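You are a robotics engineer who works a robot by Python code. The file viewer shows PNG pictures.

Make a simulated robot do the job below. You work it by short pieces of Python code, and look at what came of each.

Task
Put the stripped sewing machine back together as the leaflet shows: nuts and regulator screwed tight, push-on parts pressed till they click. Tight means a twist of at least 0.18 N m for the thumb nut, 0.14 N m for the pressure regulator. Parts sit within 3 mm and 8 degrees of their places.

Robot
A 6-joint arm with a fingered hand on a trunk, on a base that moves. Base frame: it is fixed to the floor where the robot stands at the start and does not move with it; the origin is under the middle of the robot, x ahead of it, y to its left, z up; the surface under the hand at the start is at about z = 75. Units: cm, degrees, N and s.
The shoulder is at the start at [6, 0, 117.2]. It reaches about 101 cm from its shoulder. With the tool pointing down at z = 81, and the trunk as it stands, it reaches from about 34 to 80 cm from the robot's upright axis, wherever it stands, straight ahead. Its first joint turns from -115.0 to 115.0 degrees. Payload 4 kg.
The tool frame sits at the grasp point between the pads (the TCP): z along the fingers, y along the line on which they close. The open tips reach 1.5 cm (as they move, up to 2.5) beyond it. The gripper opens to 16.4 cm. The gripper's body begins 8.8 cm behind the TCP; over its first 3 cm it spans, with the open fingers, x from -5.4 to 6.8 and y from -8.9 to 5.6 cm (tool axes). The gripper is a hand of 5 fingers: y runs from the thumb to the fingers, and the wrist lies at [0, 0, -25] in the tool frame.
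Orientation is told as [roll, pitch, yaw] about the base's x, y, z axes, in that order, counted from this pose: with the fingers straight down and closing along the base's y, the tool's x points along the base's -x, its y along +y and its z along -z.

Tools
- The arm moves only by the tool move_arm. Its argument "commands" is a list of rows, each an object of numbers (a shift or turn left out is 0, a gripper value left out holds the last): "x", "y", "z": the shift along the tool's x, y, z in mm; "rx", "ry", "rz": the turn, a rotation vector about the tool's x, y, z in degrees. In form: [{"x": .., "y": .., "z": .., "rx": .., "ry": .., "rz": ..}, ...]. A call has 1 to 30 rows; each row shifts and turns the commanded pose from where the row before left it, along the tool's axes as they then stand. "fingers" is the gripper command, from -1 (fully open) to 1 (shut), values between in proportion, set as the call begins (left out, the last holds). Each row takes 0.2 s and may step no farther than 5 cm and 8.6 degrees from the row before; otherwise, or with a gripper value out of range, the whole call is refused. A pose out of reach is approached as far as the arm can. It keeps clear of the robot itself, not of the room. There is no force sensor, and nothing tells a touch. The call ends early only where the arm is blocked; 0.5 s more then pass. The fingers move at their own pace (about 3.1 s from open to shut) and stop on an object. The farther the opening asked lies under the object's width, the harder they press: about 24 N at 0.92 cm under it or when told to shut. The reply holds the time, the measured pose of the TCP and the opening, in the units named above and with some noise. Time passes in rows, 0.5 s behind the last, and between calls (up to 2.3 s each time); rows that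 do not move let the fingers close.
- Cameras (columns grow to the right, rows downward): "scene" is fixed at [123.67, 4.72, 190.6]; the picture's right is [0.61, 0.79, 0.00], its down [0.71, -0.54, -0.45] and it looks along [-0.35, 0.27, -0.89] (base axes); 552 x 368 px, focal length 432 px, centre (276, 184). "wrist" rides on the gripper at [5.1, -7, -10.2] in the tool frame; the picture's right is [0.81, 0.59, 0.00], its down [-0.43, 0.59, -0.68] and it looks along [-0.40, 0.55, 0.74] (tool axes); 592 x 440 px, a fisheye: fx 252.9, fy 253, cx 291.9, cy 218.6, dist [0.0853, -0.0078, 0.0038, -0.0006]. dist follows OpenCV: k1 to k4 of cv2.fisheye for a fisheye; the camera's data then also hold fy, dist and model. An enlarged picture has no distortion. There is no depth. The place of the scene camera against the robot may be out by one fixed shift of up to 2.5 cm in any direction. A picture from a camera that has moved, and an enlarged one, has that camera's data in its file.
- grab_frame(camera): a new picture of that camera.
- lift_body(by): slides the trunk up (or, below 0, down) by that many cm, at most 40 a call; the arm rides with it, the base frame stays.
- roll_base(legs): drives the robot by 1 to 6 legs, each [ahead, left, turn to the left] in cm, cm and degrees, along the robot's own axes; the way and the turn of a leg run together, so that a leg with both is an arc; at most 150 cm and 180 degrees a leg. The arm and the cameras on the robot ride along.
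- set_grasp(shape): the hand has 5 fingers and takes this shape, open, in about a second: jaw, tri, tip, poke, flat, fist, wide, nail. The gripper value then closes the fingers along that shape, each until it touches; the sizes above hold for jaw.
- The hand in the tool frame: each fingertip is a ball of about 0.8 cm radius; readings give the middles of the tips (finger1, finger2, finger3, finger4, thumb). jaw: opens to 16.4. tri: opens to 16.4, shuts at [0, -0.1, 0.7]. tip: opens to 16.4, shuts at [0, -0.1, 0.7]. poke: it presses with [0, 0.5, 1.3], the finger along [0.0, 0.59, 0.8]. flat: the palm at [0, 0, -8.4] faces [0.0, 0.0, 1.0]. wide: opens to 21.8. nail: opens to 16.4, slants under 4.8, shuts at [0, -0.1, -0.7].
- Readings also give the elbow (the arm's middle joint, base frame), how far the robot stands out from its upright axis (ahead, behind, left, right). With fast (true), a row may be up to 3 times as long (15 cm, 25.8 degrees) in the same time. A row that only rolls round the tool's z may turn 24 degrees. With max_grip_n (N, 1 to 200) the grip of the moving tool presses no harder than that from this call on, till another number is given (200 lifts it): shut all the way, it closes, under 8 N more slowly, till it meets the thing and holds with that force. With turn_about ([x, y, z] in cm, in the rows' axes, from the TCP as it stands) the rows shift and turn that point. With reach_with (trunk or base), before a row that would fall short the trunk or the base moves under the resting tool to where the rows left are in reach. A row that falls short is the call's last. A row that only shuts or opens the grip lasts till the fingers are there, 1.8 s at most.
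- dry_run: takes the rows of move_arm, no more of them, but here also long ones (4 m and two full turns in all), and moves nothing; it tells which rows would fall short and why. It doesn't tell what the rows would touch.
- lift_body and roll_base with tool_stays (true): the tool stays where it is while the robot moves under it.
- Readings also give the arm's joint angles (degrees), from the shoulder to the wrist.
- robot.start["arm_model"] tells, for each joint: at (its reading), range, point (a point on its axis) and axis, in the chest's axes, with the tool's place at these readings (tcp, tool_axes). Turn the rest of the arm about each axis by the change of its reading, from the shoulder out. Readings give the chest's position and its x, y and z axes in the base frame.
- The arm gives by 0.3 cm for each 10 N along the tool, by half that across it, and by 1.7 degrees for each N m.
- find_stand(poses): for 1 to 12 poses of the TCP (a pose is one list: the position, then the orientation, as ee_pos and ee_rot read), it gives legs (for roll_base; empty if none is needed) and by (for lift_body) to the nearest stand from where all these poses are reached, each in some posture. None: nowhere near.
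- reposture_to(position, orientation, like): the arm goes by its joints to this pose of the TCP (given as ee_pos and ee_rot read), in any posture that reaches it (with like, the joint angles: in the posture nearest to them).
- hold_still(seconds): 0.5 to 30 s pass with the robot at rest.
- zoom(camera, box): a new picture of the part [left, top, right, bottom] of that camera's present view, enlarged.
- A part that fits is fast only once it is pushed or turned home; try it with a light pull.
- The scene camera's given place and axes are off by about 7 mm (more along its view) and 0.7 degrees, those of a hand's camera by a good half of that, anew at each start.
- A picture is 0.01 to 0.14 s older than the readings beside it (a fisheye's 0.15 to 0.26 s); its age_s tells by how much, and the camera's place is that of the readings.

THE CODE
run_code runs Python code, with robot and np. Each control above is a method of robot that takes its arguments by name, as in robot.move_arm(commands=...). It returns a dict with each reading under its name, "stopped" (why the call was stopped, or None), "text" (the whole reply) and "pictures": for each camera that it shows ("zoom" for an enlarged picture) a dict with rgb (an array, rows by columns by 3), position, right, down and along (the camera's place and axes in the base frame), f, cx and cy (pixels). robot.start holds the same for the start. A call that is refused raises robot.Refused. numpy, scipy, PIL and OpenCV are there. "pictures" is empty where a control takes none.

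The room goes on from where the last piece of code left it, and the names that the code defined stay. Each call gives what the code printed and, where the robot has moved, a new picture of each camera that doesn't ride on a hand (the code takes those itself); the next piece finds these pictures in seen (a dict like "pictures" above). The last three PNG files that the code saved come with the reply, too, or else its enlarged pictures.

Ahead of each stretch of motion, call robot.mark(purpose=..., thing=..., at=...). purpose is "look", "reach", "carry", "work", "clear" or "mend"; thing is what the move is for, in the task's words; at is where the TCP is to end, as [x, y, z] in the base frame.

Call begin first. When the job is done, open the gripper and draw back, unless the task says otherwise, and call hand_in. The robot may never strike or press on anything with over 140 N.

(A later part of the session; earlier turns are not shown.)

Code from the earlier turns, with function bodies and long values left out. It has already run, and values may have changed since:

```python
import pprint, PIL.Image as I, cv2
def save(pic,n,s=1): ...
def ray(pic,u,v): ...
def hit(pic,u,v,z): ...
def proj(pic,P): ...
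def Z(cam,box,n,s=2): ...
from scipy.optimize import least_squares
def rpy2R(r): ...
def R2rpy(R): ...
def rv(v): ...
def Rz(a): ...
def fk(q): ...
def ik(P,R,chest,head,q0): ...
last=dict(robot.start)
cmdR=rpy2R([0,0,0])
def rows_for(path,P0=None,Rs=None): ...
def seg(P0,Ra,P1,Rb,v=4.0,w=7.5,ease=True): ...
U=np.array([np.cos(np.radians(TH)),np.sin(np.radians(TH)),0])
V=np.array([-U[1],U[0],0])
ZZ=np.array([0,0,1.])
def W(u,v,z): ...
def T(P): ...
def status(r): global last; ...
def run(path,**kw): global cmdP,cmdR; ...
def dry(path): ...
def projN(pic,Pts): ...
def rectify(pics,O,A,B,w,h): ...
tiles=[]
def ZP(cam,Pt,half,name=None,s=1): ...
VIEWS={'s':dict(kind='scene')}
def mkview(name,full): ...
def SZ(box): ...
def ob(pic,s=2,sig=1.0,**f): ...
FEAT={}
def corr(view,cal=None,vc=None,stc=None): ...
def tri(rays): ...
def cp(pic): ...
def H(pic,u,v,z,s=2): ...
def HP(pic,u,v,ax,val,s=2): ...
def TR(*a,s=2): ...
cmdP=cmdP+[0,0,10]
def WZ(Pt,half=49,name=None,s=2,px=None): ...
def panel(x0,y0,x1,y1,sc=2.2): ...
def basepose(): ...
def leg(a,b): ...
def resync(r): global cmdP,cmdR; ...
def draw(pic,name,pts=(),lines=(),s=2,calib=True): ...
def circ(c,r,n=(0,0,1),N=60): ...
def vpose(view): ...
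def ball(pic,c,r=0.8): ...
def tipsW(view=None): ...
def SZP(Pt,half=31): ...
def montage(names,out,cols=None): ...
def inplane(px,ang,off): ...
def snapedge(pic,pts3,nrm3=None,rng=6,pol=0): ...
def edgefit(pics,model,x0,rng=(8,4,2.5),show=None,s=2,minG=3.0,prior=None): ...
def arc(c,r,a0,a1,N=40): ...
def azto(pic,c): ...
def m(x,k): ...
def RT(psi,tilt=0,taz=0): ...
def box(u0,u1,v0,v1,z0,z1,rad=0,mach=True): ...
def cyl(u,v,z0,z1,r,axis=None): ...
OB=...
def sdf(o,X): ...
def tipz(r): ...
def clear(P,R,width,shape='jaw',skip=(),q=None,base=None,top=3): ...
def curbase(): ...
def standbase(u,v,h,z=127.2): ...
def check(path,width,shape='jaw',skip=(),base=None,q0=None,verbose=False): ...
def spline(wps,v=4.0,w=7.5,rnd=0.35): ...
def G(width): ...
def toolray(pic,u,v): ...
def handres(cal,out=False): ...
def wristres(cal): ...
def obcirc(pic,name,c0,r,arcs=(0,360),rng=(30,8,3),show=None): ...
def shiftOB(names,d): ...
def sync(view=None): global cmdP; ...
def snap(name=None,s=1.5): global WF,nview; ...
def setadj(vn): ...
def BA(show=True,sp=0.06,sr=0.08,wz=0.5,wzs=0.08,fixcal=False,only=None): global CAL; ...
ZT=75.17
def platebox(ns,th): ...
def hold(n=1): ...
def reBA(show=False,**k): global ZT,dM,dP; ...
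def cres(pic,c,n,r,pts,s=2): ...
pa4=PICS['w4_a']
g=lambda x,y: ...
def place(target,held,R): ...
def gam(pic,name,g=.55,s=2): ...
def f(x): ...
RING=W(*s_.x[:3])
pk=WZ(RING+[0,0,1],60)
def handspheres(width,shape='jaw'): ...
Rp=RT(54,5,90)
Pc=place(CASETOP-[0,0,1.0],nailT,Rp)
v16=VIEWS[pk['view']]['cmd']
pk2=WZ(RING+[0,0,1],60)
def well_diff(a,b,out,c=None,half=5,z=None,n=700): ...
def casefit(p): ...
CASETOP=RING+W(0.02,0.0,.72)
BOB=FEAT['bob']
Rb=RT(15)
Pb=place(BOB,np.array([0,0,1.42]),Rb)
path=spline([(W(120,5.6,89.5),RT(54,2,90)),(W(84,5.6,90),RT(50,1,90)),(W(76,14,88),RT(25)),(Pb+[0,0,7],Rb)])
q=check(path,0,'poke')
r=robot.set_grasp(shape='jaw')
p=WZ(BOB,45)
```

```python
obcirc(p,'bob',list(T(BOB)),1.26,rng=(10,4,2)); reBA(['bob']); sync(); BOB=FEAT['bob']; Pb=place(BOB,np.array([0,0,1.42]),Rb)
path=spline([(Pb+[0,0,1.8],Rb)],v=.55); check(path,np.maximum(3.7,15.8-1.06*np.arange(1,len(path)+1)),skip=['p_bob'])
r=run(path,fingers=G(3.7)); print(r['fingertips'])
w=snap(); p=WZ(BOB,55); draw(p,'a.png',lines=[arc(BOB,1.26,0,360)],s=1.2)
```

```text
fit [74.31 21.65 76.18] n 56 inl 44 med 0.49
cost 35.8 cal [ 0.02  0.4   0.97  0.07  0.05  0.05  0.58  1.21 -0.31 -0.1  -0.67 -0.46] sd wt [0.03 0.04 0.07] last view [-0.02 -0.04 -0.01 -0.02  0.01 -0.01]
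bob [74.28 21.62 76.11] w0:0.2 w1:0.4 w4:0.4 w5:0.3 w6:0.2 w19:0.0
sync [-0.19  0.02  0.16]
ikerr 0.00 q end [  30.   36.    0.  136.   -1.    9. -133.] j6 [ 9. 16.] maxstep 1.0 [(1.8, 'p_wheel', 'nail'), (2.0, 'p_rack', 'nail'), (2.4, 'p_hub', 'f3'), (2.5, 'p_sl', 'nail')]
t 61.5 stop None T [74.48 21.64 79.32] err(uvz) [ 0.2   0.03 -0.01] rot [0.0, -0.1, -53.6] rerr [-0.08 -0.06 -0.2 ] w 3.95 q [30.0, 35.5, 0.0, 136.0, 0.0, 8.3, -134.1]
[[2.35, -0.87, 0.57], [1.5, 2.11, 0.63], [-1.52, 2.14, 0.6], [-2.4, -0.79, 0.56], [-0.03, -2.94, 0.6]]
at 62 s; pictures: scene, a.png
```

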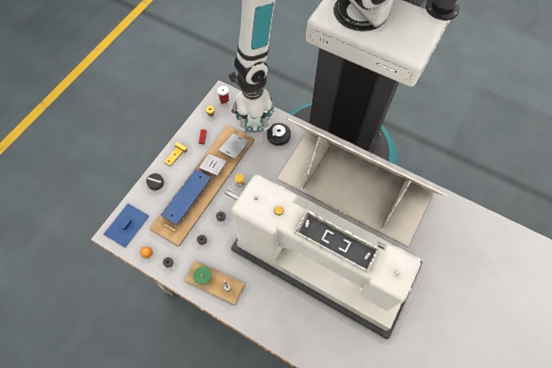

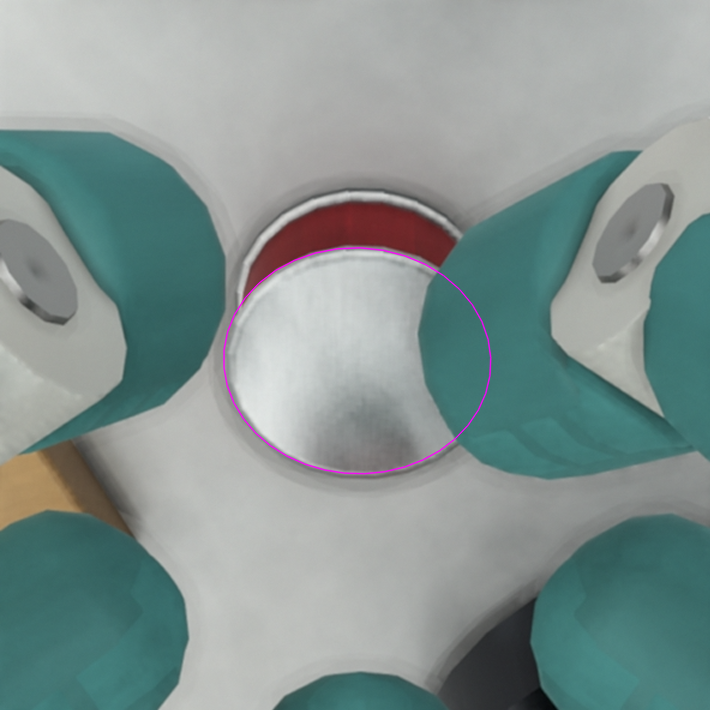

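```python
sync(); r=run(spline([(Pb,Rb)],v=.9)); r=run(hold(),fingers=1,max_grip_n=8); print(r['fingertips'])
robot.mark(purpose='carry',thing='bobbin',at=list(map(float,CASETOP+[0,0,2])))
r=run(spline([(cmdP+[0,0,2.0],Rb)],v=1)); print(r['fingertips'])
w=snap(); p=WZ(None,52,px=(289,192)); Pt,Rt=vpose(WF['view']); draw(p,'a.png',lines=[arc(Pt+Rt@[0,0,1.42],1.26,0,360)],s=2)
```

```text
sync [ 0.13 -0.03 -0.03]
t 62.4 stop None T [74.23 21.53 77.51] err(uvz) [-0.05 -0.09 -0.02] rot [0.0, 0.0, -53.6] rerr [ 0.   0.  -0.2] w 3.75 q [30.2, 39.0, 0.0, 134.7, 0.0, 6.2, -134.3]
t 64.1 stop None T [74.17 21.56 77.92] err(uvz) [-0.1  -0.06  0.39] rot [-0.1, -0.2, -53.6] rerr [-0.22 -0.04 -0.2 ] w 0.36 q [30.2, 38.5, 0.0, 134.8, 0.1, 6.3, -134.4]
[[1.33, -0.42, 0.8], [1.03, 1.34, 0.73], [-0.74, 1.21, 0.84], [-1.06, -0.28, 0.87], [0.06, -1.03, 0.69]]
t 65.0 stop None T [74.23 21.64 79.6 ] err(uvz) [-0.05  0.03  0.07] rot [-0.1, -0.1, -53.6] rerr [-0.14  0.02 -0.2 ] w 0.21 q [30.2, 35.0, 0.0, 136.1, 0.0, 8.6, -134.3]
[[0.97, -0.32, 0.69], [0.52, 0.77, 0.52], [-0.5, 0.91, 0.66], [-1.0, -0.13, 0.63], [0.01, -0.75, 0.57]]
at 65 s; pictures: scene, a.png
```

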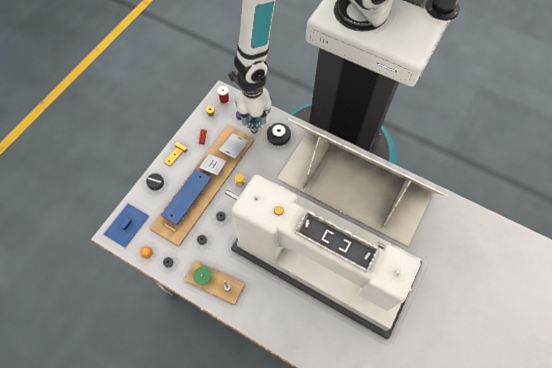

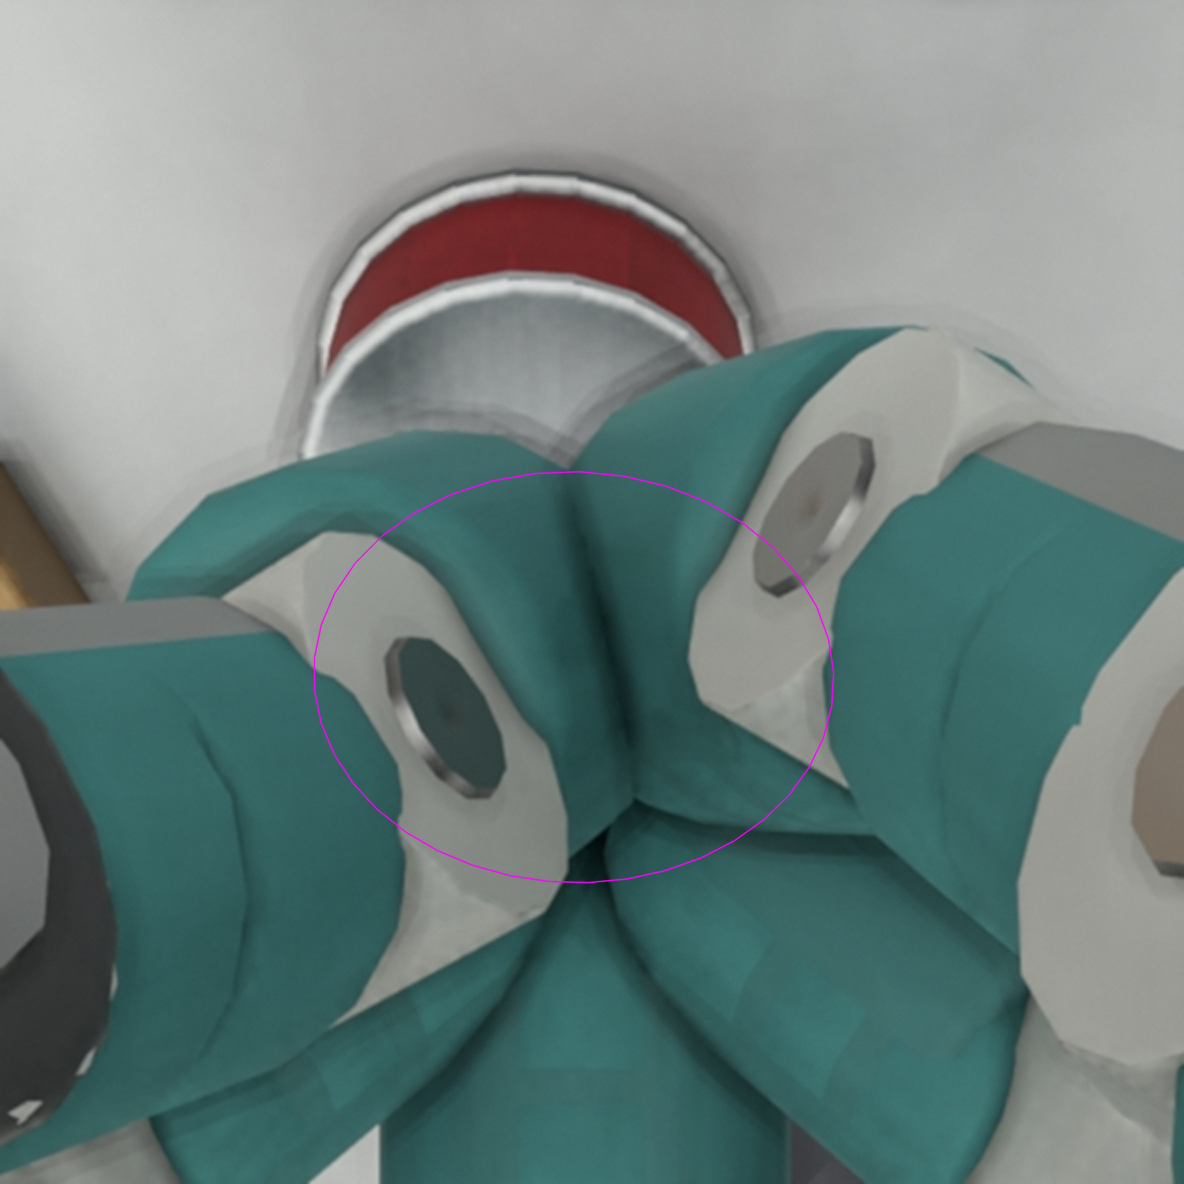

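```python
x=edgefit([p],lambda x,k:[arc(W(x[0],x[1],T(BOB)[2]),1.26,100,220),arc(W(x[0],x[1],T(BOB)[2]-1.15),1.26,100,220)],T(BOB)[:2]+[0,-.15],rng=(25,8,3),show='a.png',s=1.5); B2=W(x[0],x[1],T(BOB)[2])
Pb=place(B2,np.array([0,0,.85]),Rb); check([(Pb,Rb)],3.6,skip=['p_bob'])
robot.mark(purpose='mend',thing='bobbin',at=list(map(float,Pb)))
r=run(spline([(Pb+[0,0,1.9],Rb)],v=.15),fingers=G(3.6)); print(r['fingertips'])
```

```text
fit [74.38 21.32] n 60 inl 23 med 1.37
ikerr 0.00 q end [  29.   40.    0.  134.   -1.    6. -133.] j6 [6. 6.] maxstep 5.0 [(0.1, 'p_rack', 'f4'), (0.3, 'table', 'nail'), (0.6, 'p_wheel', 'f2'), (0.8, 'p_sl', 'f4')]
t 66.9 stop None T [74.35 21.33 78.91] err(uvz) [-0.03  0.01  0.05] rot [0.0, -0.1, -53.6] rerr [-0.08 -0.06 -0.2 ] w 3.66 q [29.9, 36.4, 0.0, 135.3, 0.0, 8.1, -134.0]
[[2.52, -0.87, 0.61], [1.41, 2.09, 0.62], [-1.5, 2.14, 0.61], [-2.44, -0.78, 0.56], [0.0, -2.52, 0.76]]
at 67 s; pictures: scene, a.png
```

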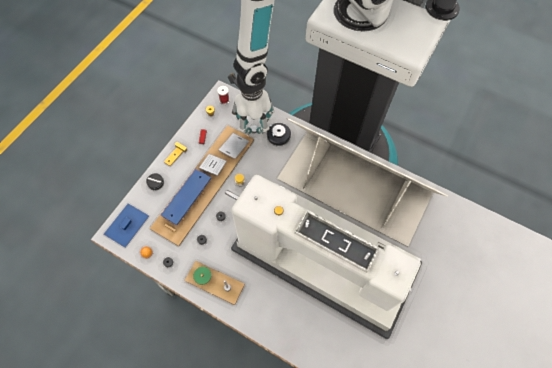

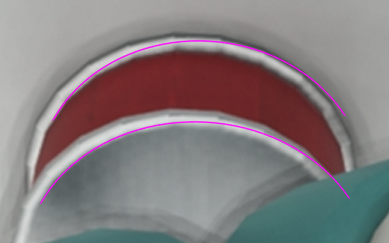

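```python
r=run(spline([(Pb+W(-.08,.05,0),Rb)],v=.9)); r=run(hold(),fingers=1,max_grip_n=8); print(r['fingertips'])
w=snap(); pA=WZ(None,52,px=(289,200))
robot.mark(purpose='carry',thing='bobbin',at=list(map(float,CASETOP+[0,0,2])))
r=run(spline([(cmdP+[0,0,2.0],Rb)],v=1)); print(r['fingertips'])
w=snap(); p=WZ(None,52,px=(289,200)); Pt,Rt=vpose(WF['view']); draw(p,'a.png',lines=[arc(Pt+Rt@[0,0,.85],1.26,0,360)],s=2)
```

```text
t 68.2 stop None T [74.11 21.29 76.99] err(uvz) [-0.19 -0.08  0.03] rot [0.0, -0.1, -53.6] rerr [-0.08 -0.06 -0.2 ] w 3.66 q [30.0, 40.0, 0.0, 133.9, 0.0, 5.9, -134.1]
t 69.5 stop None T [74.26 21.32 77.2 ] err(uvz) [-0.04 -0.05  0.24] rot [0.0, -0.1, -53.6] rerr [-0.08 -0.06 -0.2 ] w 1.82 q [30.0, 39.9, 0.0, 134.0, -0.1, 5.9, -134.0]
[[1.48, -0.48, 0.6], [0.99, 1.45, 0.68], [-1.27, 1.6, 0.64], [-1.69, -0.66, 0.54], [-0.01, -1.63, 0.8]]
t 70.4 stop None T [74.1  21.26 79.05] err(uvz) [-0.2  -0.12  0.09] rot [0.0, -0.1, -53.6] rerr [-0.08 -0.06 -0.2 ] w 1.72 q [30.1, 36.3, 0.0, 135.2, 0.0, 8.2, -134.1]
[[1.32, -0.36, 0.32], [0.89, 1.09, 0.61], [-0.94, 1.29, 0.56], [-1.46, -0.54, 0.54], [0.04, -1.26, 0.47]]
at 70 s; pictures: scene, a.png
```

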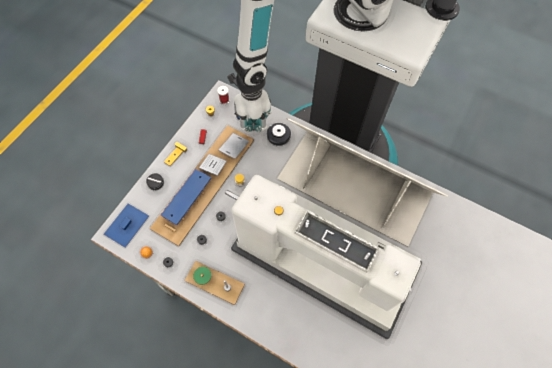

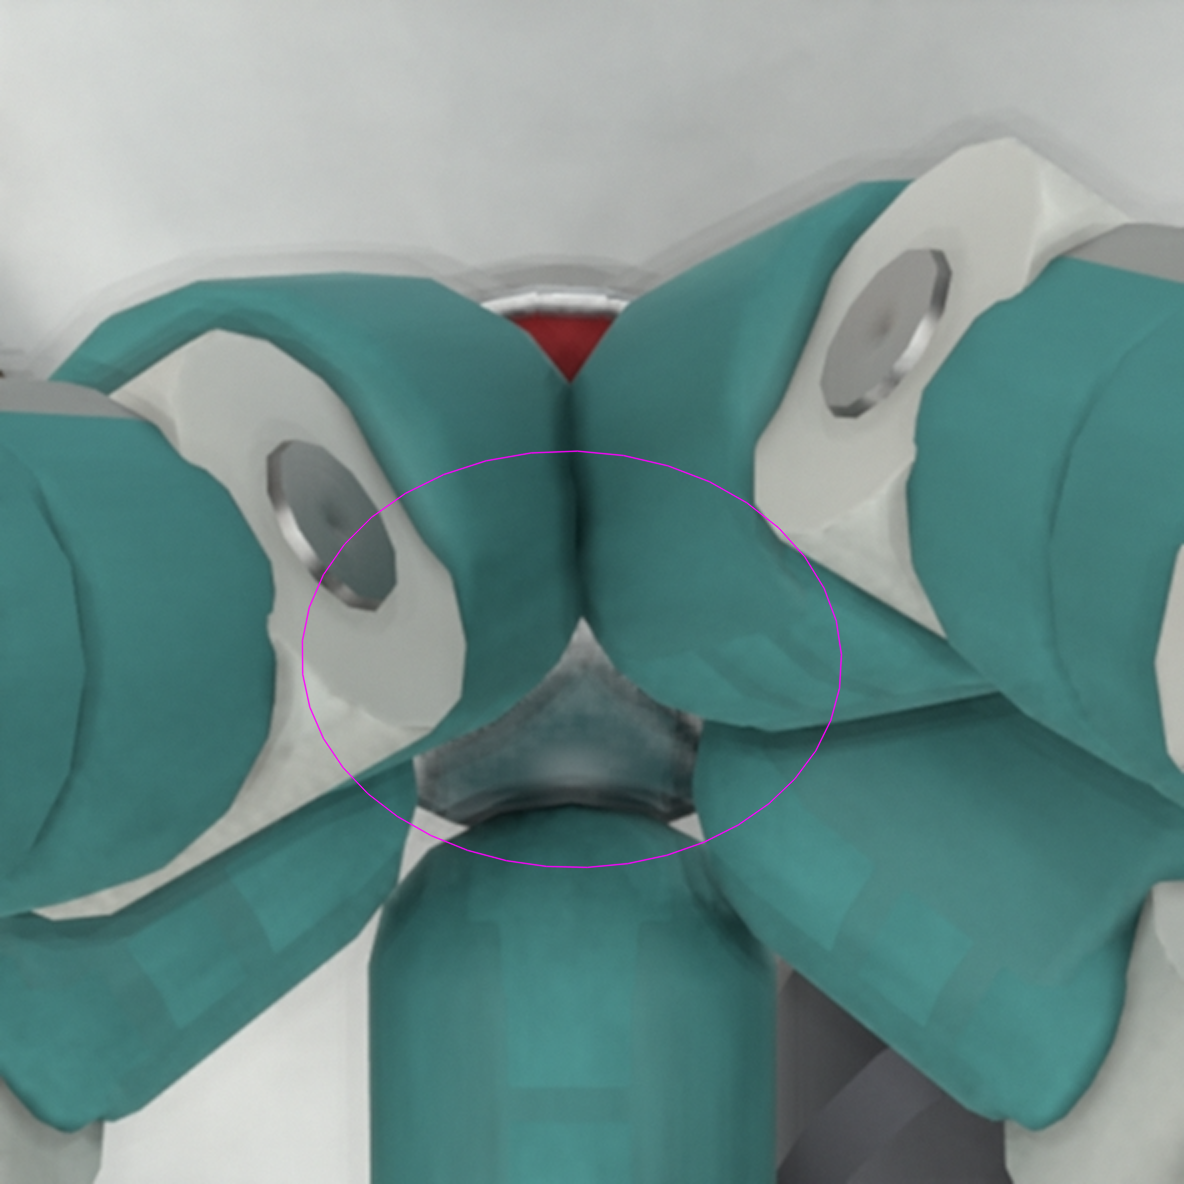

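```python
OB.pop('p_bob'); sync()
Rw=RT(54,3.5,90)
path=spline([(W(75,19,84),RT(20)),(W(82,6.2,90),RT(45,0,0)),(W(100,5.4,90.5),RT(50,2,90)),(W(122,5.4,89.3),Rw),(RING+W(-.3,1.2,7.5),Rw)],w=8.3)
check(path,1.5)
r=run(path); print(r['fingertips'])
w=snap(); p=WZ(RING+[0,0,1.5],70); draw(gam(p,None,.7),'a.png',list(FEAT),lines=[arc(CASETOP,1.42,0,360)],s=2)
ph=WZ(None,45,px=(289,195)); save(ph,'b.png',2)
```

```text
sync [-0.18 -0.09  0.02]
ikerr 0.00 q end [ -37.   47.    0.   90.   -3.   40. -103.] j6 [11. 40.] maxstep 7.0 [(1.4, 'head', 'f4'), (2.2, 'leaf', 'palm'), (2.8, 'foot', 'f4'), (3.1, 'pillar', 'f4')]
t 74.4 stop None T [127.06   3.3   86.7 ] err(uvz) [ 0.13  0.04 -0.05] rot [-2.9, -1.8, -14.6] rerr [-0.    0.27 -0.25] w 1.72 q [-37.5, 46.3, 0.0, 91.0, -3.5, 40.1, -102.8]
[[1.26, -0.41, 0.51], [0.85, 1.09, 0.47], [-0.86, 1.24, 0.45], [-1.51, -0.4, 0.52], [0.04, -1.26, 0.47]]
at 74 s; pictures: scene, a.png, b.png
```

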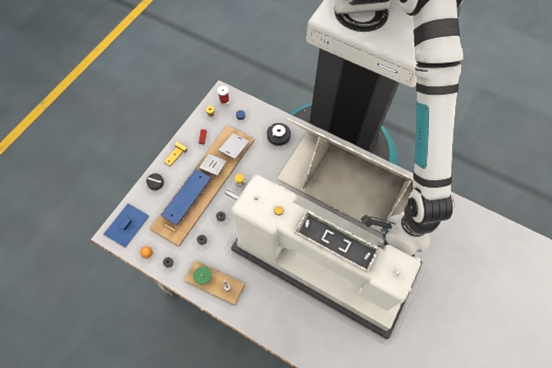

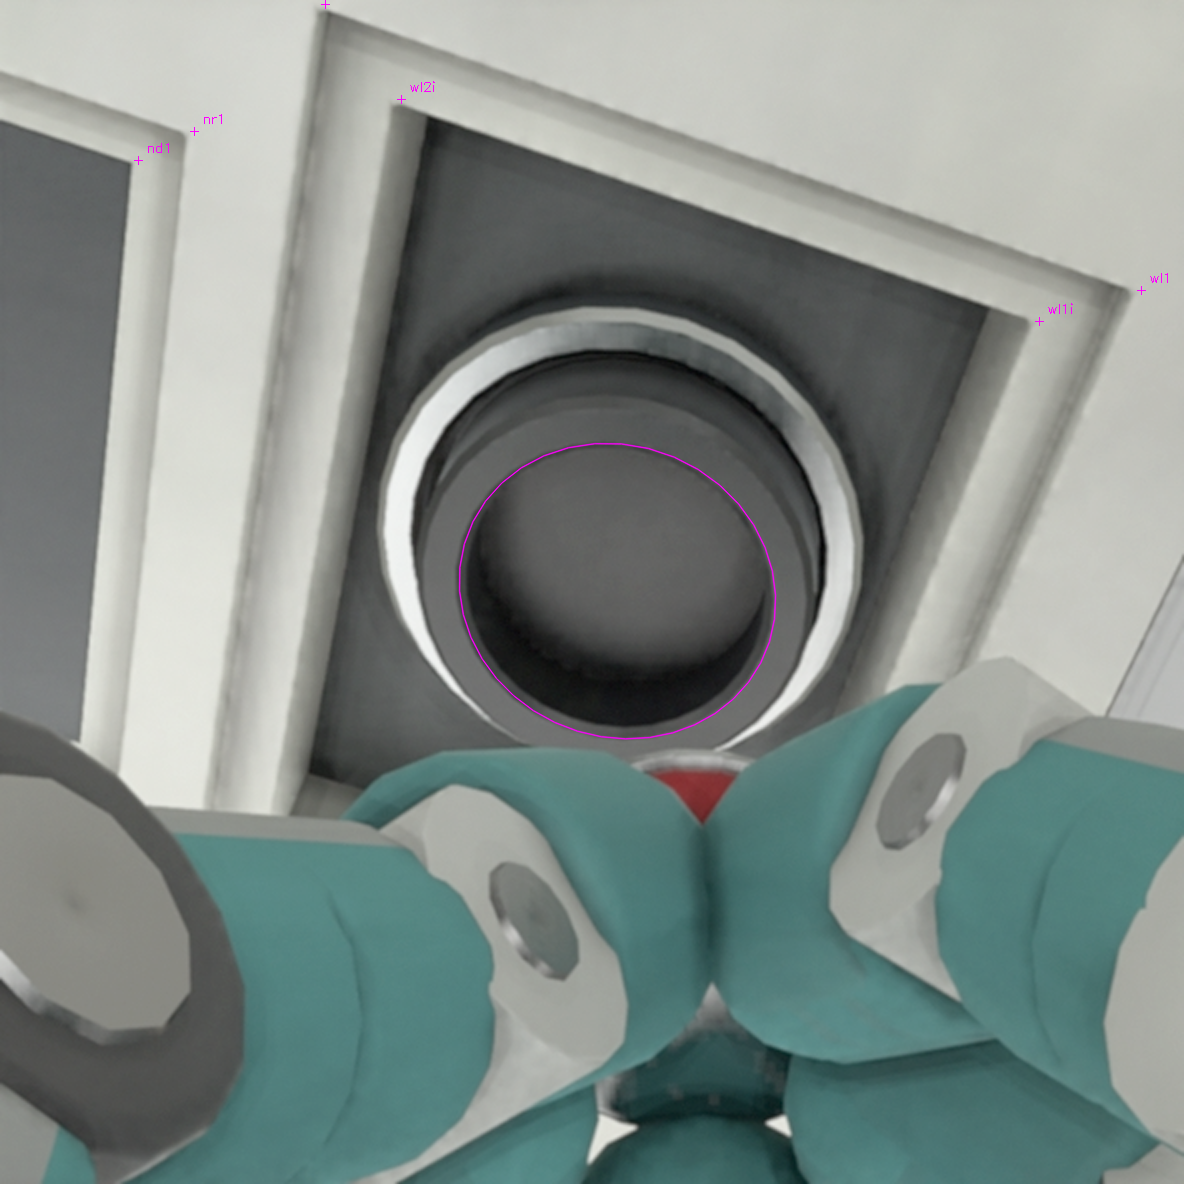

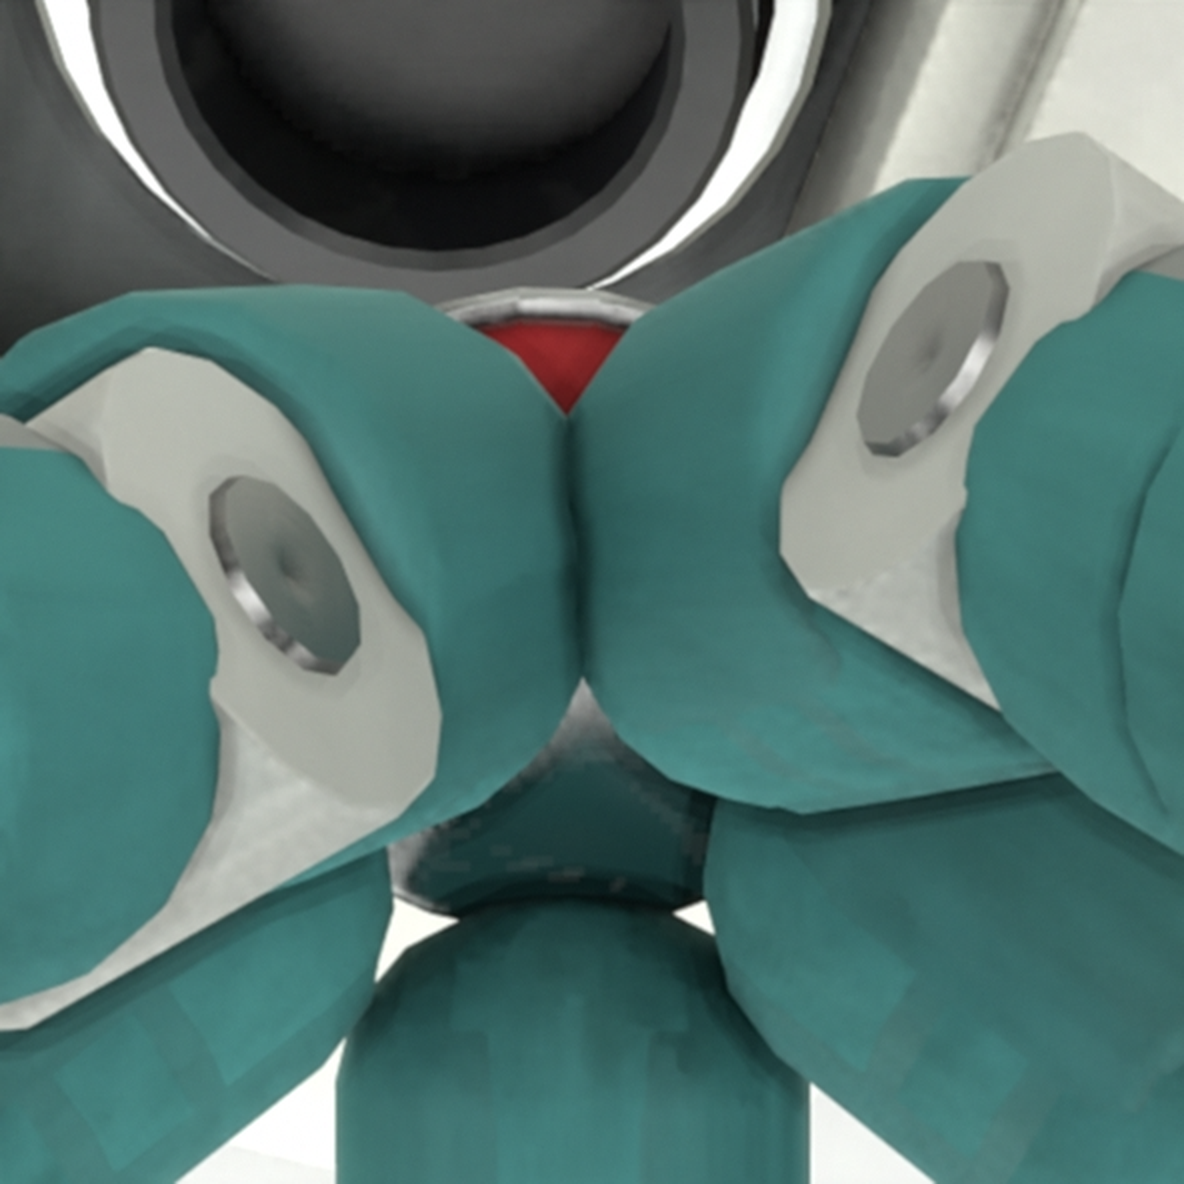

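```python
p25=p; ob(p25,wl2=(320,8),wl1=(1133,289),wl1i=(1032,322),wl2i=(392,102),nr1=(187,134),nd1=(132,164)); reBA(); sync()
Pt,Rt=vpose(WF['view']); cen=np.mean(last['fingertips'],0)
def f(x):
    c=Pt+Rt@x[:3]; n=Rt@np.array([x[3],x[4],-1]); n/=np.linalg.norm(n)
    return cres(ph,c-n*.03,n,1.26,[(393,897),(458,918),(673,914),(706,901)])+cres(ph,c-n*1.17,n,1.26,[(550,287),(440,306),(655,306),(490,293),(610,292)])+list(x[3:5]*.3)+list((x[:2]-cen[:2])*.15)
s_=least_squares(f,[0,0,1.3,0,0]); x=s_.x; print(x,np.round(s_.fun*10,2),cen); heldB=x[:3]-1.2*np.array([x[3],x[4],-1])
def f(y): return cres(p25,W(y[0],y[1],79.97),ZZ,1.42,[(610,443),(775,600),(458,575),(620,738),(500,484),(730,489),(510,697),(735,697)])
s_=least_squares(f,T(CASETOP)[:2]); print(s_.x,np.round(s_.fun*10,2)); CASETOP=W(*s_.x,79.97)
Rw2=cmdR; P1=place(CASETOP+[0,0,2.0],heldB,Rw2); P2=place(CASETOP+[0,0,.2],heldB,Rw2); print(T(P2))
path=spline([(P1,Rw2),(P2,Rw2)],v=1.3); check(path,1.4,skip=['bed'])
r=run(path); print(r['fingertips'])
w=snap(); p=WZ(None,75,px=(289,175)); Pt,Rt=vpose(WF['view']); draw(gam(p,None,.7),'a.png',list(FEAT),lines=[arc(CASETOP,1.42,0,360),circ(Pt+Rt@heldB,1.26,Rt[:,2])],s=2); print('bottom',T(Pt+Rt@heldB))
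```

```text
cost 37.0 cal [ 0.02  0.4   0.97  0.07  0.05  0.06  0.59  1.19 -0.3  -0.1  -0.67 -0.47] sd wt [0.03 0.04 0.07] last view [-0.03  0.02  0.01  0.02  0.02 -0.02]
sync [ 0.16  0.07 -0.1 ]
[-0.04 -0.07  1.1   0.01 -0.01] [ 0.05 -0.05  0.04  0.03  0.05  0.02 -0.08  0.02  0.05  0.02 -0.04  0.01 -0.18] [-0.04  0.05  0.48]
[127.22   2.09] [-0.03 -0.02  0.08 -0.01 -0.02  0.36  0.33  0.04]
[127.21   2.3   82.46]
ikerr 0.00 q end [ -37.   53.    0.   87.   -4.   38. -104.] j6 [38. 40.] maxstep 2.0 [(0.9, 'head', 'palm'), (2.2, 'foot', 'f4'), (3.0, 'tstud', 'cam'), (3.1, 'arm', 'cam')]
t 76.0 stop None T [127.1    2.42  82.53] err(uvz) [-0.11  0.12  0.07] rot [-3.2, -1.9, -14.1] rerr [-0.32  0.24  0.24] w 1.72 q [-37.0, 52.1, 0.0, 87.7, -3.9, 37.4, -103.3]
[[1.26, -0.41, 0.51], [0.85, 1.09, 0.47], [-0.86, 1.24, 0.45], [-1.51, -0.4, 0.52], [0.04, -1.26, 0.47]]
bottom [127.16   2.15  80.14]
at 76 s; pictures: scene, a.png
```

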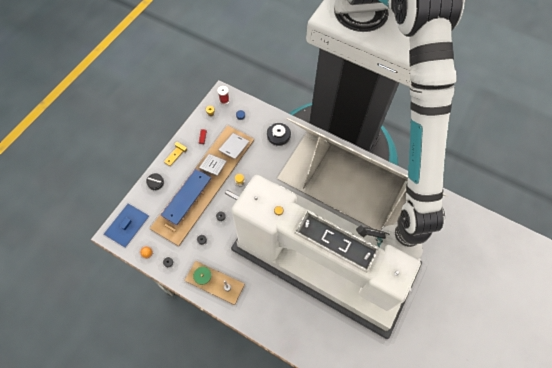

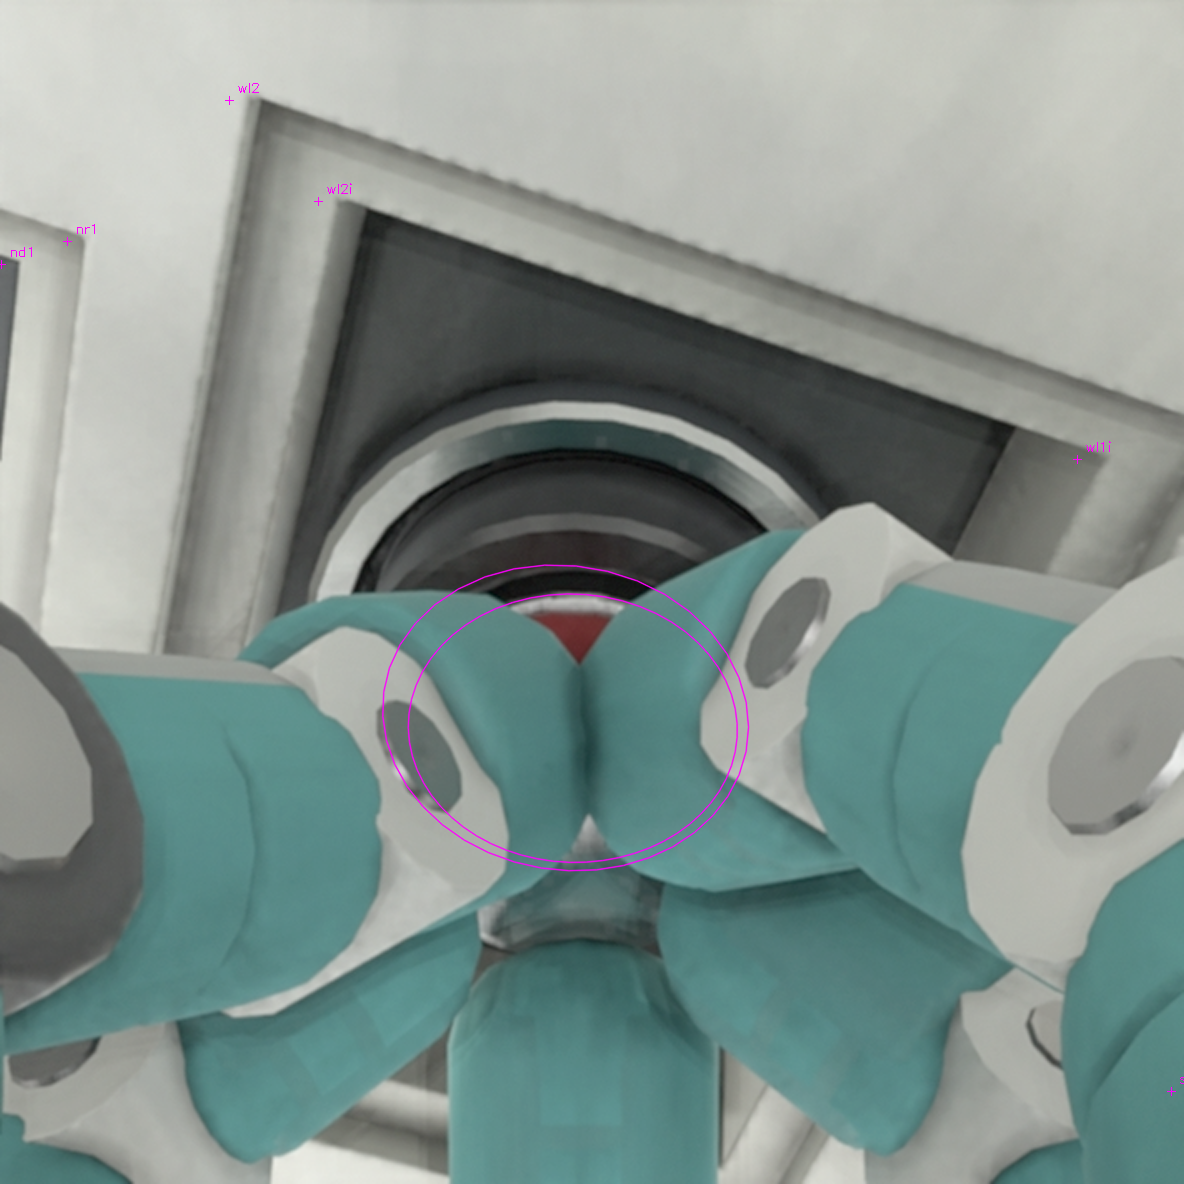

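```python
ob(p,wl2=(250,93),nr1=(85,239),nd1=(19,261),wl2i=(338,199),wl1i=(1106,455)); reBA(); sync()
Pt,Rt=vpose(WF['view']); b=Pt+Rt@heldB; print('bottom',T(b),'target',T(CASETOP))
d=CASETOP-b; d[2]=-.65
r=run(spline([(cmdP+d*[1,1,.2],cmdR),(cmdP+d,cmdR)],v=.3)); print(r['fingertips'])
w=snap(); p=WZ(None,75,px=(289,175)); draw(gam(p,None,.7),'a.png',list(FEAT),s=1.5)
```

```text
cost 40.2 cal [ 0.01  0.4   0.98  0.07  0.05  0.05  0.54  1.25 -0.36 -0.11 -0.67 -0.44] sd wt [0.03 0.04 0.08] last view [ 0.09 -0.05 -0.03 -0.01 -0.02 -0.03]
sync [ 0.01 -0.02 -0.07]
bottom [127.22   2.07  80.11] target [127.22   2.09  79.97]
t 77.1 stop None T [127.22   2.41  81.76] err(uvz) [0.   0.1  0.02] rot [-3.2, -1.9, -14.1] rerr [-0.32  0.24  0.24] w 1.77 q [-37.0, 52.9, 0.0, 87.4, -3.9, 36.9, -103.3]
[[1.26, -0.41, 0.51], [0.85, 1.09, 0.47], [-0.86, 1.24, 0.45], [-1.51, -0.4, 0.52], [0.04, -1.26, 0.47]]
at 77 s; pictures: scene, a.png
```

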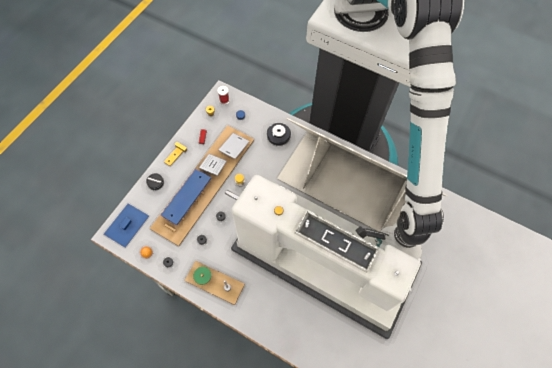

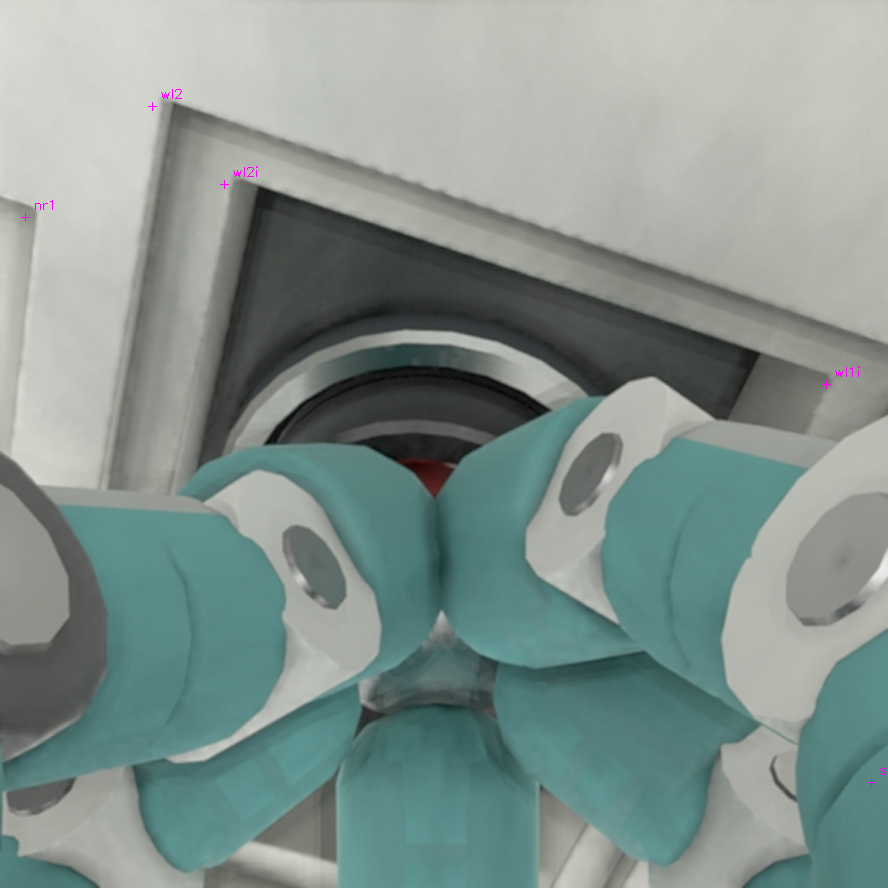

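```python
robot.mark(purpose='clear',thing='bobbin',at=list(map(float,W(125.5,6.3,89))))
P0=cmdP.copy()
r=run([(P0,cmdR),(P0+[0,0,.1],cmdR),(P0+[0,0,.3],cmdR)],fingers=G(2.5)); print(r['fingertips'])
path=spline([(cmdP+W(0,.3,2.5),cmdR),(W(125.5,6.3,89),cmdR)],v=3); r=run(path)
w=snap(); p=WZ(RING+[0,0,1],60); draw(gam(p,None,.8),'a.png',list(FEAT),lines=[arc(CASETOP+[0,0,.1],1.26,0,360)],s=1.5)
```

```text
t 78.6 stop None T [127.22   2.31  82.19] err(uvz) [ 0.   -0.    0.15] rot [-2.9, -1.9, -14.3] rerr [-0.03  0.17  0.05] w 2.47 q [-36.9, 52.5, 0.0, 87.5, -3.8, 37.2, -103.4]
[[2.02, -0.61, 0.64], [1.05, 1.63, 0.63], [-1.14, 1.64, 0.61], [-1.94, -0.59, 0.64], [-0.04, -1.94, 0.77]]
t 79.8 stop None T [125.43   6.39  89.13] err(uvz) [-0.07  0.09  0.13] rot [-3.1, -2.1, -14.2] rerr [-0.27  0.02  0.14] w 2.45 q [-38.1, 39.6, 0.0, 99.2, -3.9, 38.3, -102.2]
at 80 s; pictures: scene, a.png
```

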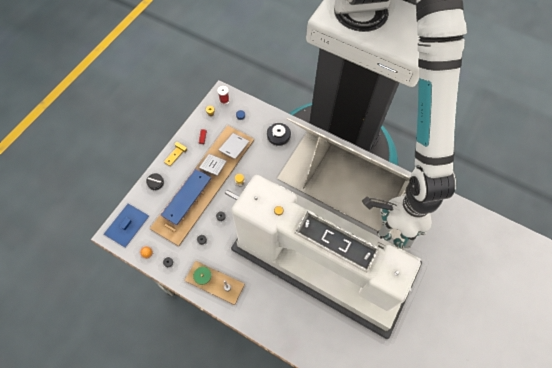

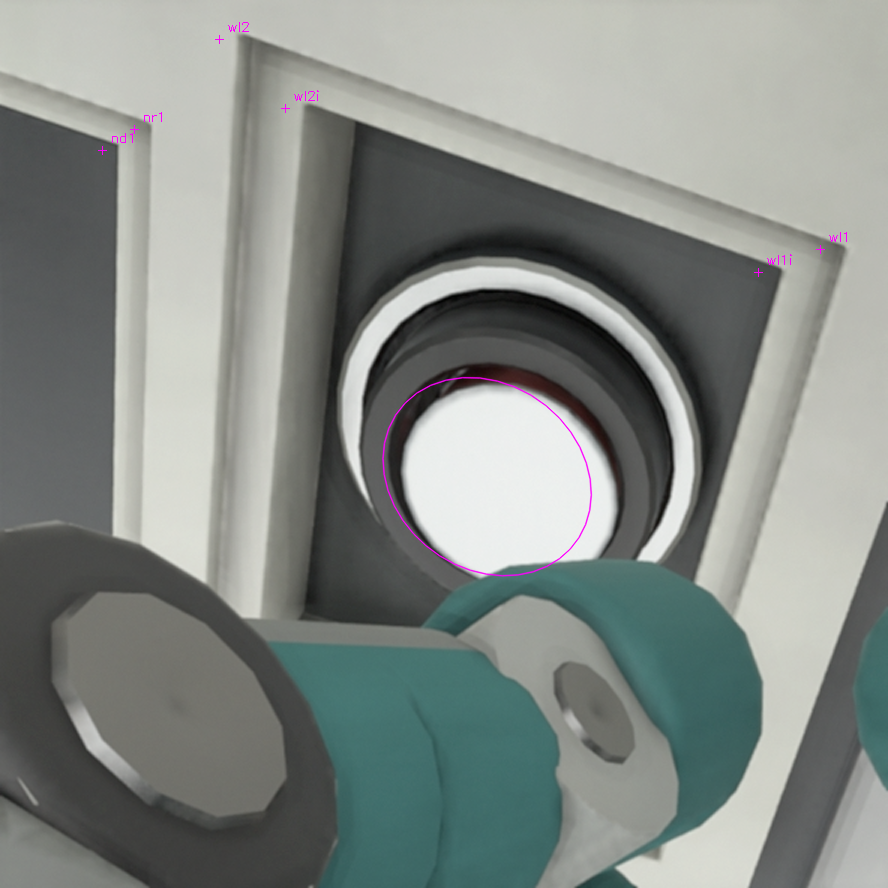

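```python
ob(p,s=1.5,wl2=(238,32),nr1=(152,124),nd1=(118,144),wl2i=(304,102),wl1i=(783,268),wl1=(847,246)); reBA(); sync()
x=edgefit([p],lambda x,k:[arc(W(x[0],x[1],x[2]),1.24,80,330)],list(T(CASETOP)[:2]+[0,0])+[80.2],rng=(10,4,2),prior=lambda x:(x[:2]-T(CASETOP)[:2])*60,show='a.png')
print('cup floor',cres(pa4,FEAT['case']-[0,0,1.05],ZZ,1.32,[(490,583)],1.5), T(FEAT['case']),ZT)
```

```text
cost 48.6 cal [ 0.01  0.39  0.97  0.08  0.06  0.03  0.55  1.25 -0.34 -0.1  -0.68 -0.42] sd wt [0.03 0.04 0.07] last view [ 0.18 -0.09 -0.08 -0.03 -0.04 -0.01]
sync [ 0.05 -0.12 -0.03]
fit [126.96   2.3   80.79] n 42 inl 40 med 0.15
cup floor [np.float64(0.11735392993537129)] [82.8  13.47 76.18] 74.83112799257673
at 80 s; pictures: a.png
```

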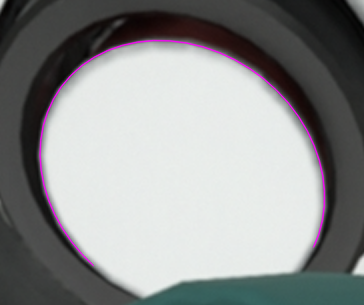

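```python
p=WZ(RING+[0,0,1],36); q=gam(p,None,.7); save(q,'a.png',2); pbb=p
```

```text
at 80 s; pictures: a.png
```

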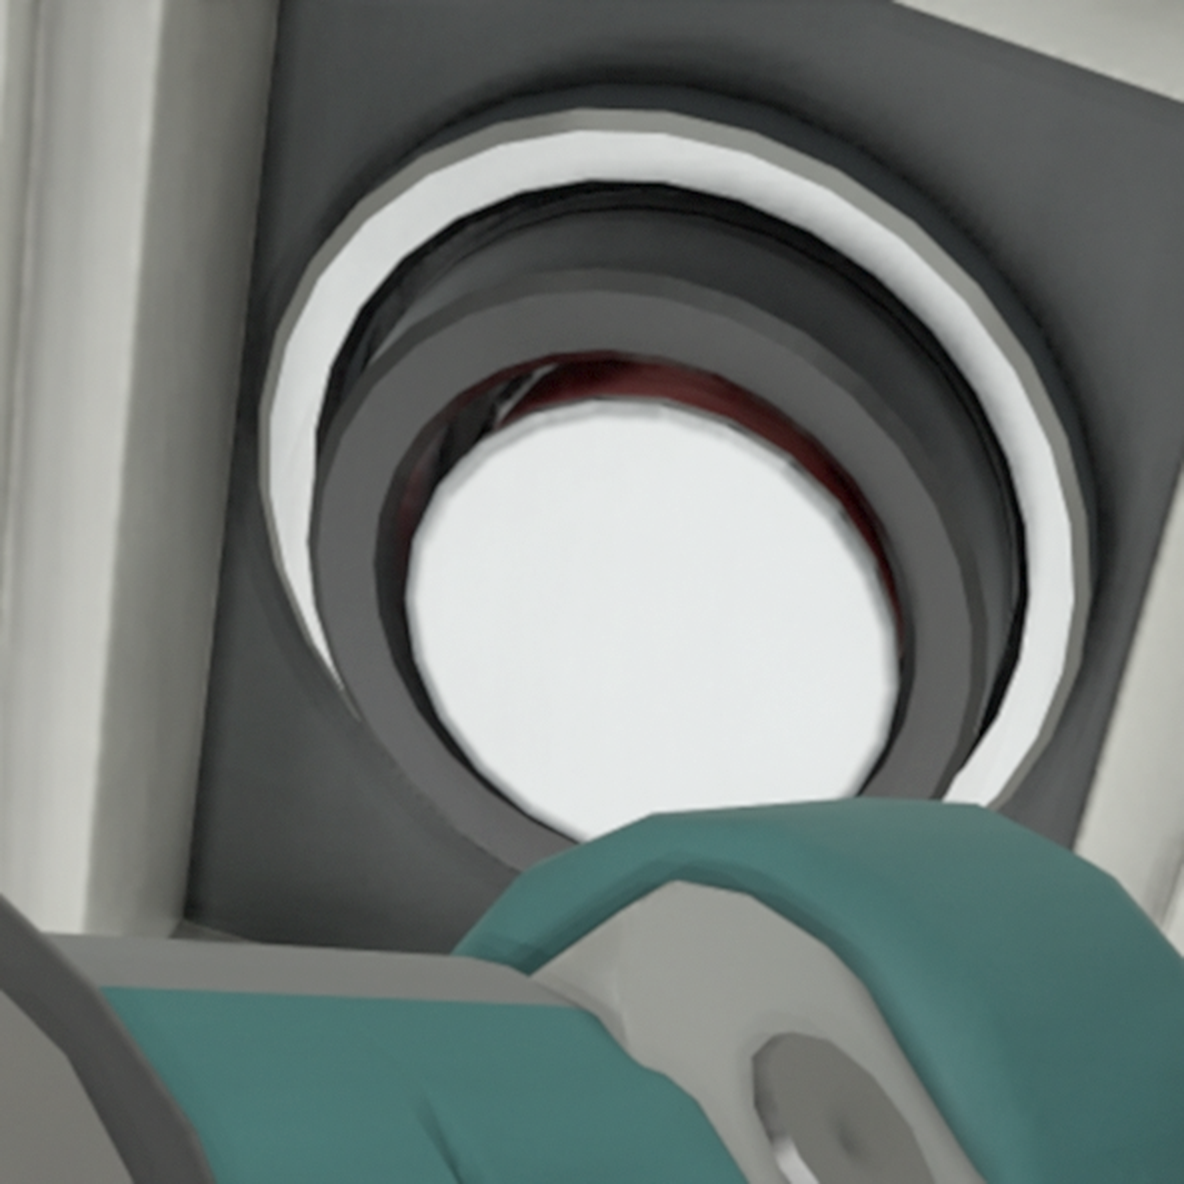

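```python
for t in tiles: t['view']='w1'
tl=[cp(t) for t in tiles]
TL=W(131.0,14.75,101.3); TRr=W(89.3,14.4,101.3); BR=W(89.5,29.6,75.2)
C=[TL,TRr,BR,TL+BR-TRr]; A_=C[1]-C[0]; B_=C[3]-C[0]
def panel2(x0,y0,x1,y1,sc): return rectify(tl,C[0]+A_*x0/1600+B_*y0/1150,A_*(x1-x0)/1600,B_*(y1-y0)/1150,int((x1-x0)*sc),int((y1-y0)*sc))
a=panel2(440,780,840,1100,2); b=panel2(1250,520,1600,800,2.286)
I.fromarray(np.concatenate([a,b[:640,:800]],1)).save('a.png')
```

```text
at 80 s; pictures: a.png
```

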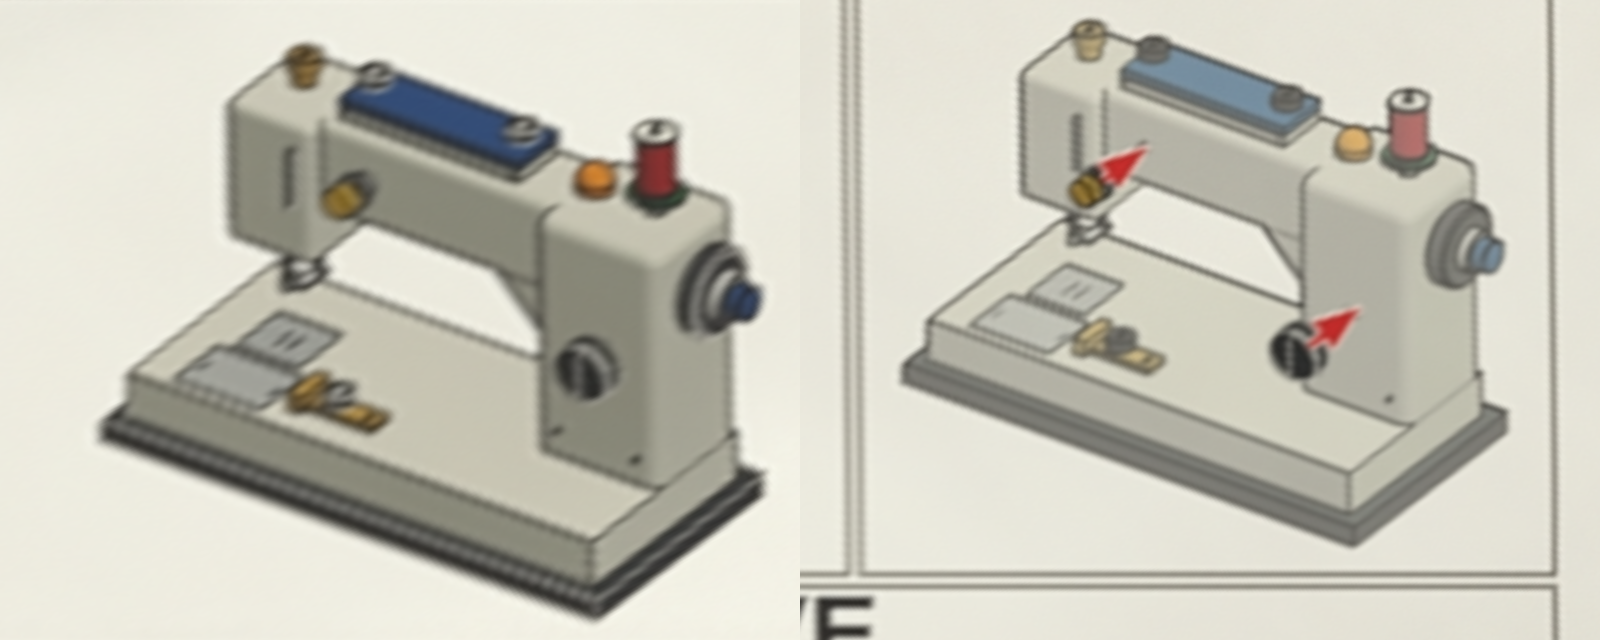

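```python
def plateframe(ns):
    p=[FEAT[n] for n in ns]; c=np.mean(p,0); a=(p[1]-p[0]+p[2]-p[3])/2; b=(p[0]-p[3]+p[1]-p[2])/2; n=np.cross(a,b); n/=np.linalg.norm(n); n*=np.sign(n[2])
    return c,a,b,n
def RfromAxes(zdir,ydir):
    z=zdir/np.linalg.norm(zdir); y=ydir-(ydir@z)*z; y/=np.linalg.norm(y); return np.c_[np.cross(y,z),y,z]
c,a,b,n=plateframe(['sl1','sl2','sl3','sl4']); print(T(c),np.linalg.norm(a),np.linalg.norm(b),np.degrees(T(n)[:2]),np.degrees(np.arctan2(a@V,a@U)))
OB['p_sl']=platebox(['sl1','sl2','sl3','sl4'],.35); OB['p_np']=platebox(['np1','np2','np3','np4'],.35)
Rs=RfromAxes(-n,-a); Ps=place(c,np.array([0,-.31,1.35]),Rs)
ch,hd=curbase()
for dz in (0,-8): print(check([(Ps,Rs)],7.4,'tri',skip=['p_sl'],base=(ch+[0,0,dz],hd),q0=[20,30,0,130,0,10,60]))
Ph=Ps-7*Rs[:,2]+[0,0,8]
path=spline([(W(121,6,99),RT(40,2,90)),(W(112,6.5,105),RT(0)),(W(98,8,106),RT(-70)),(W(82,11,103),RT(-135,4,90)),(Ph,Rs)],w=8.4); print(len(path)); check(path,2.5)
```

```text
[72.55 12.46 76.76] 5.965783871162929 8.16469305488344 [ 0.28 10.1 ] 0.6193455046525114
ikerr 0.00 q end [ 29.  41.   0. 126.  53.   6.   8.] j6 [6. 6.] maxstep 53.0 [(0.2, 'p_rack', 'nail'), (1.0, 'table', 'nail'), (1.6, 'p_wheel', 'tip4'), (3.0, 'p_np', 'tip2')]
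[ 29.34  41.09   0.   126.49  53.32   5.61   7.87]
ikerr 0.00 q end [ 29.  28.   0. 130.  19.  14.  42.] j6 [14. 14.] maxstep 19.0 [(0.2, 'p_rack', 'nail'), (1.0, 'table', 'nail'), (1.6, 'p_wheel', 'tip4'), (3.0, 'p_np', 'tip2')]
[ 29.31  27.74   0.   130.27  19.34  13.68  42.26]
30
ikerr 0.00 q end [ 30.  16.   0. 133.  12.  23.  49.] j6 [23. 55.] maxstep 7.0 [(1.5, 'leaf', 'f2'), (3.4, 'head', 'f4'), (4.1, 'gusB4', 'f2'), (4.5, 'gusB3', 'f2')]
at 80 s; pictures: none, as the robot has not moved
```

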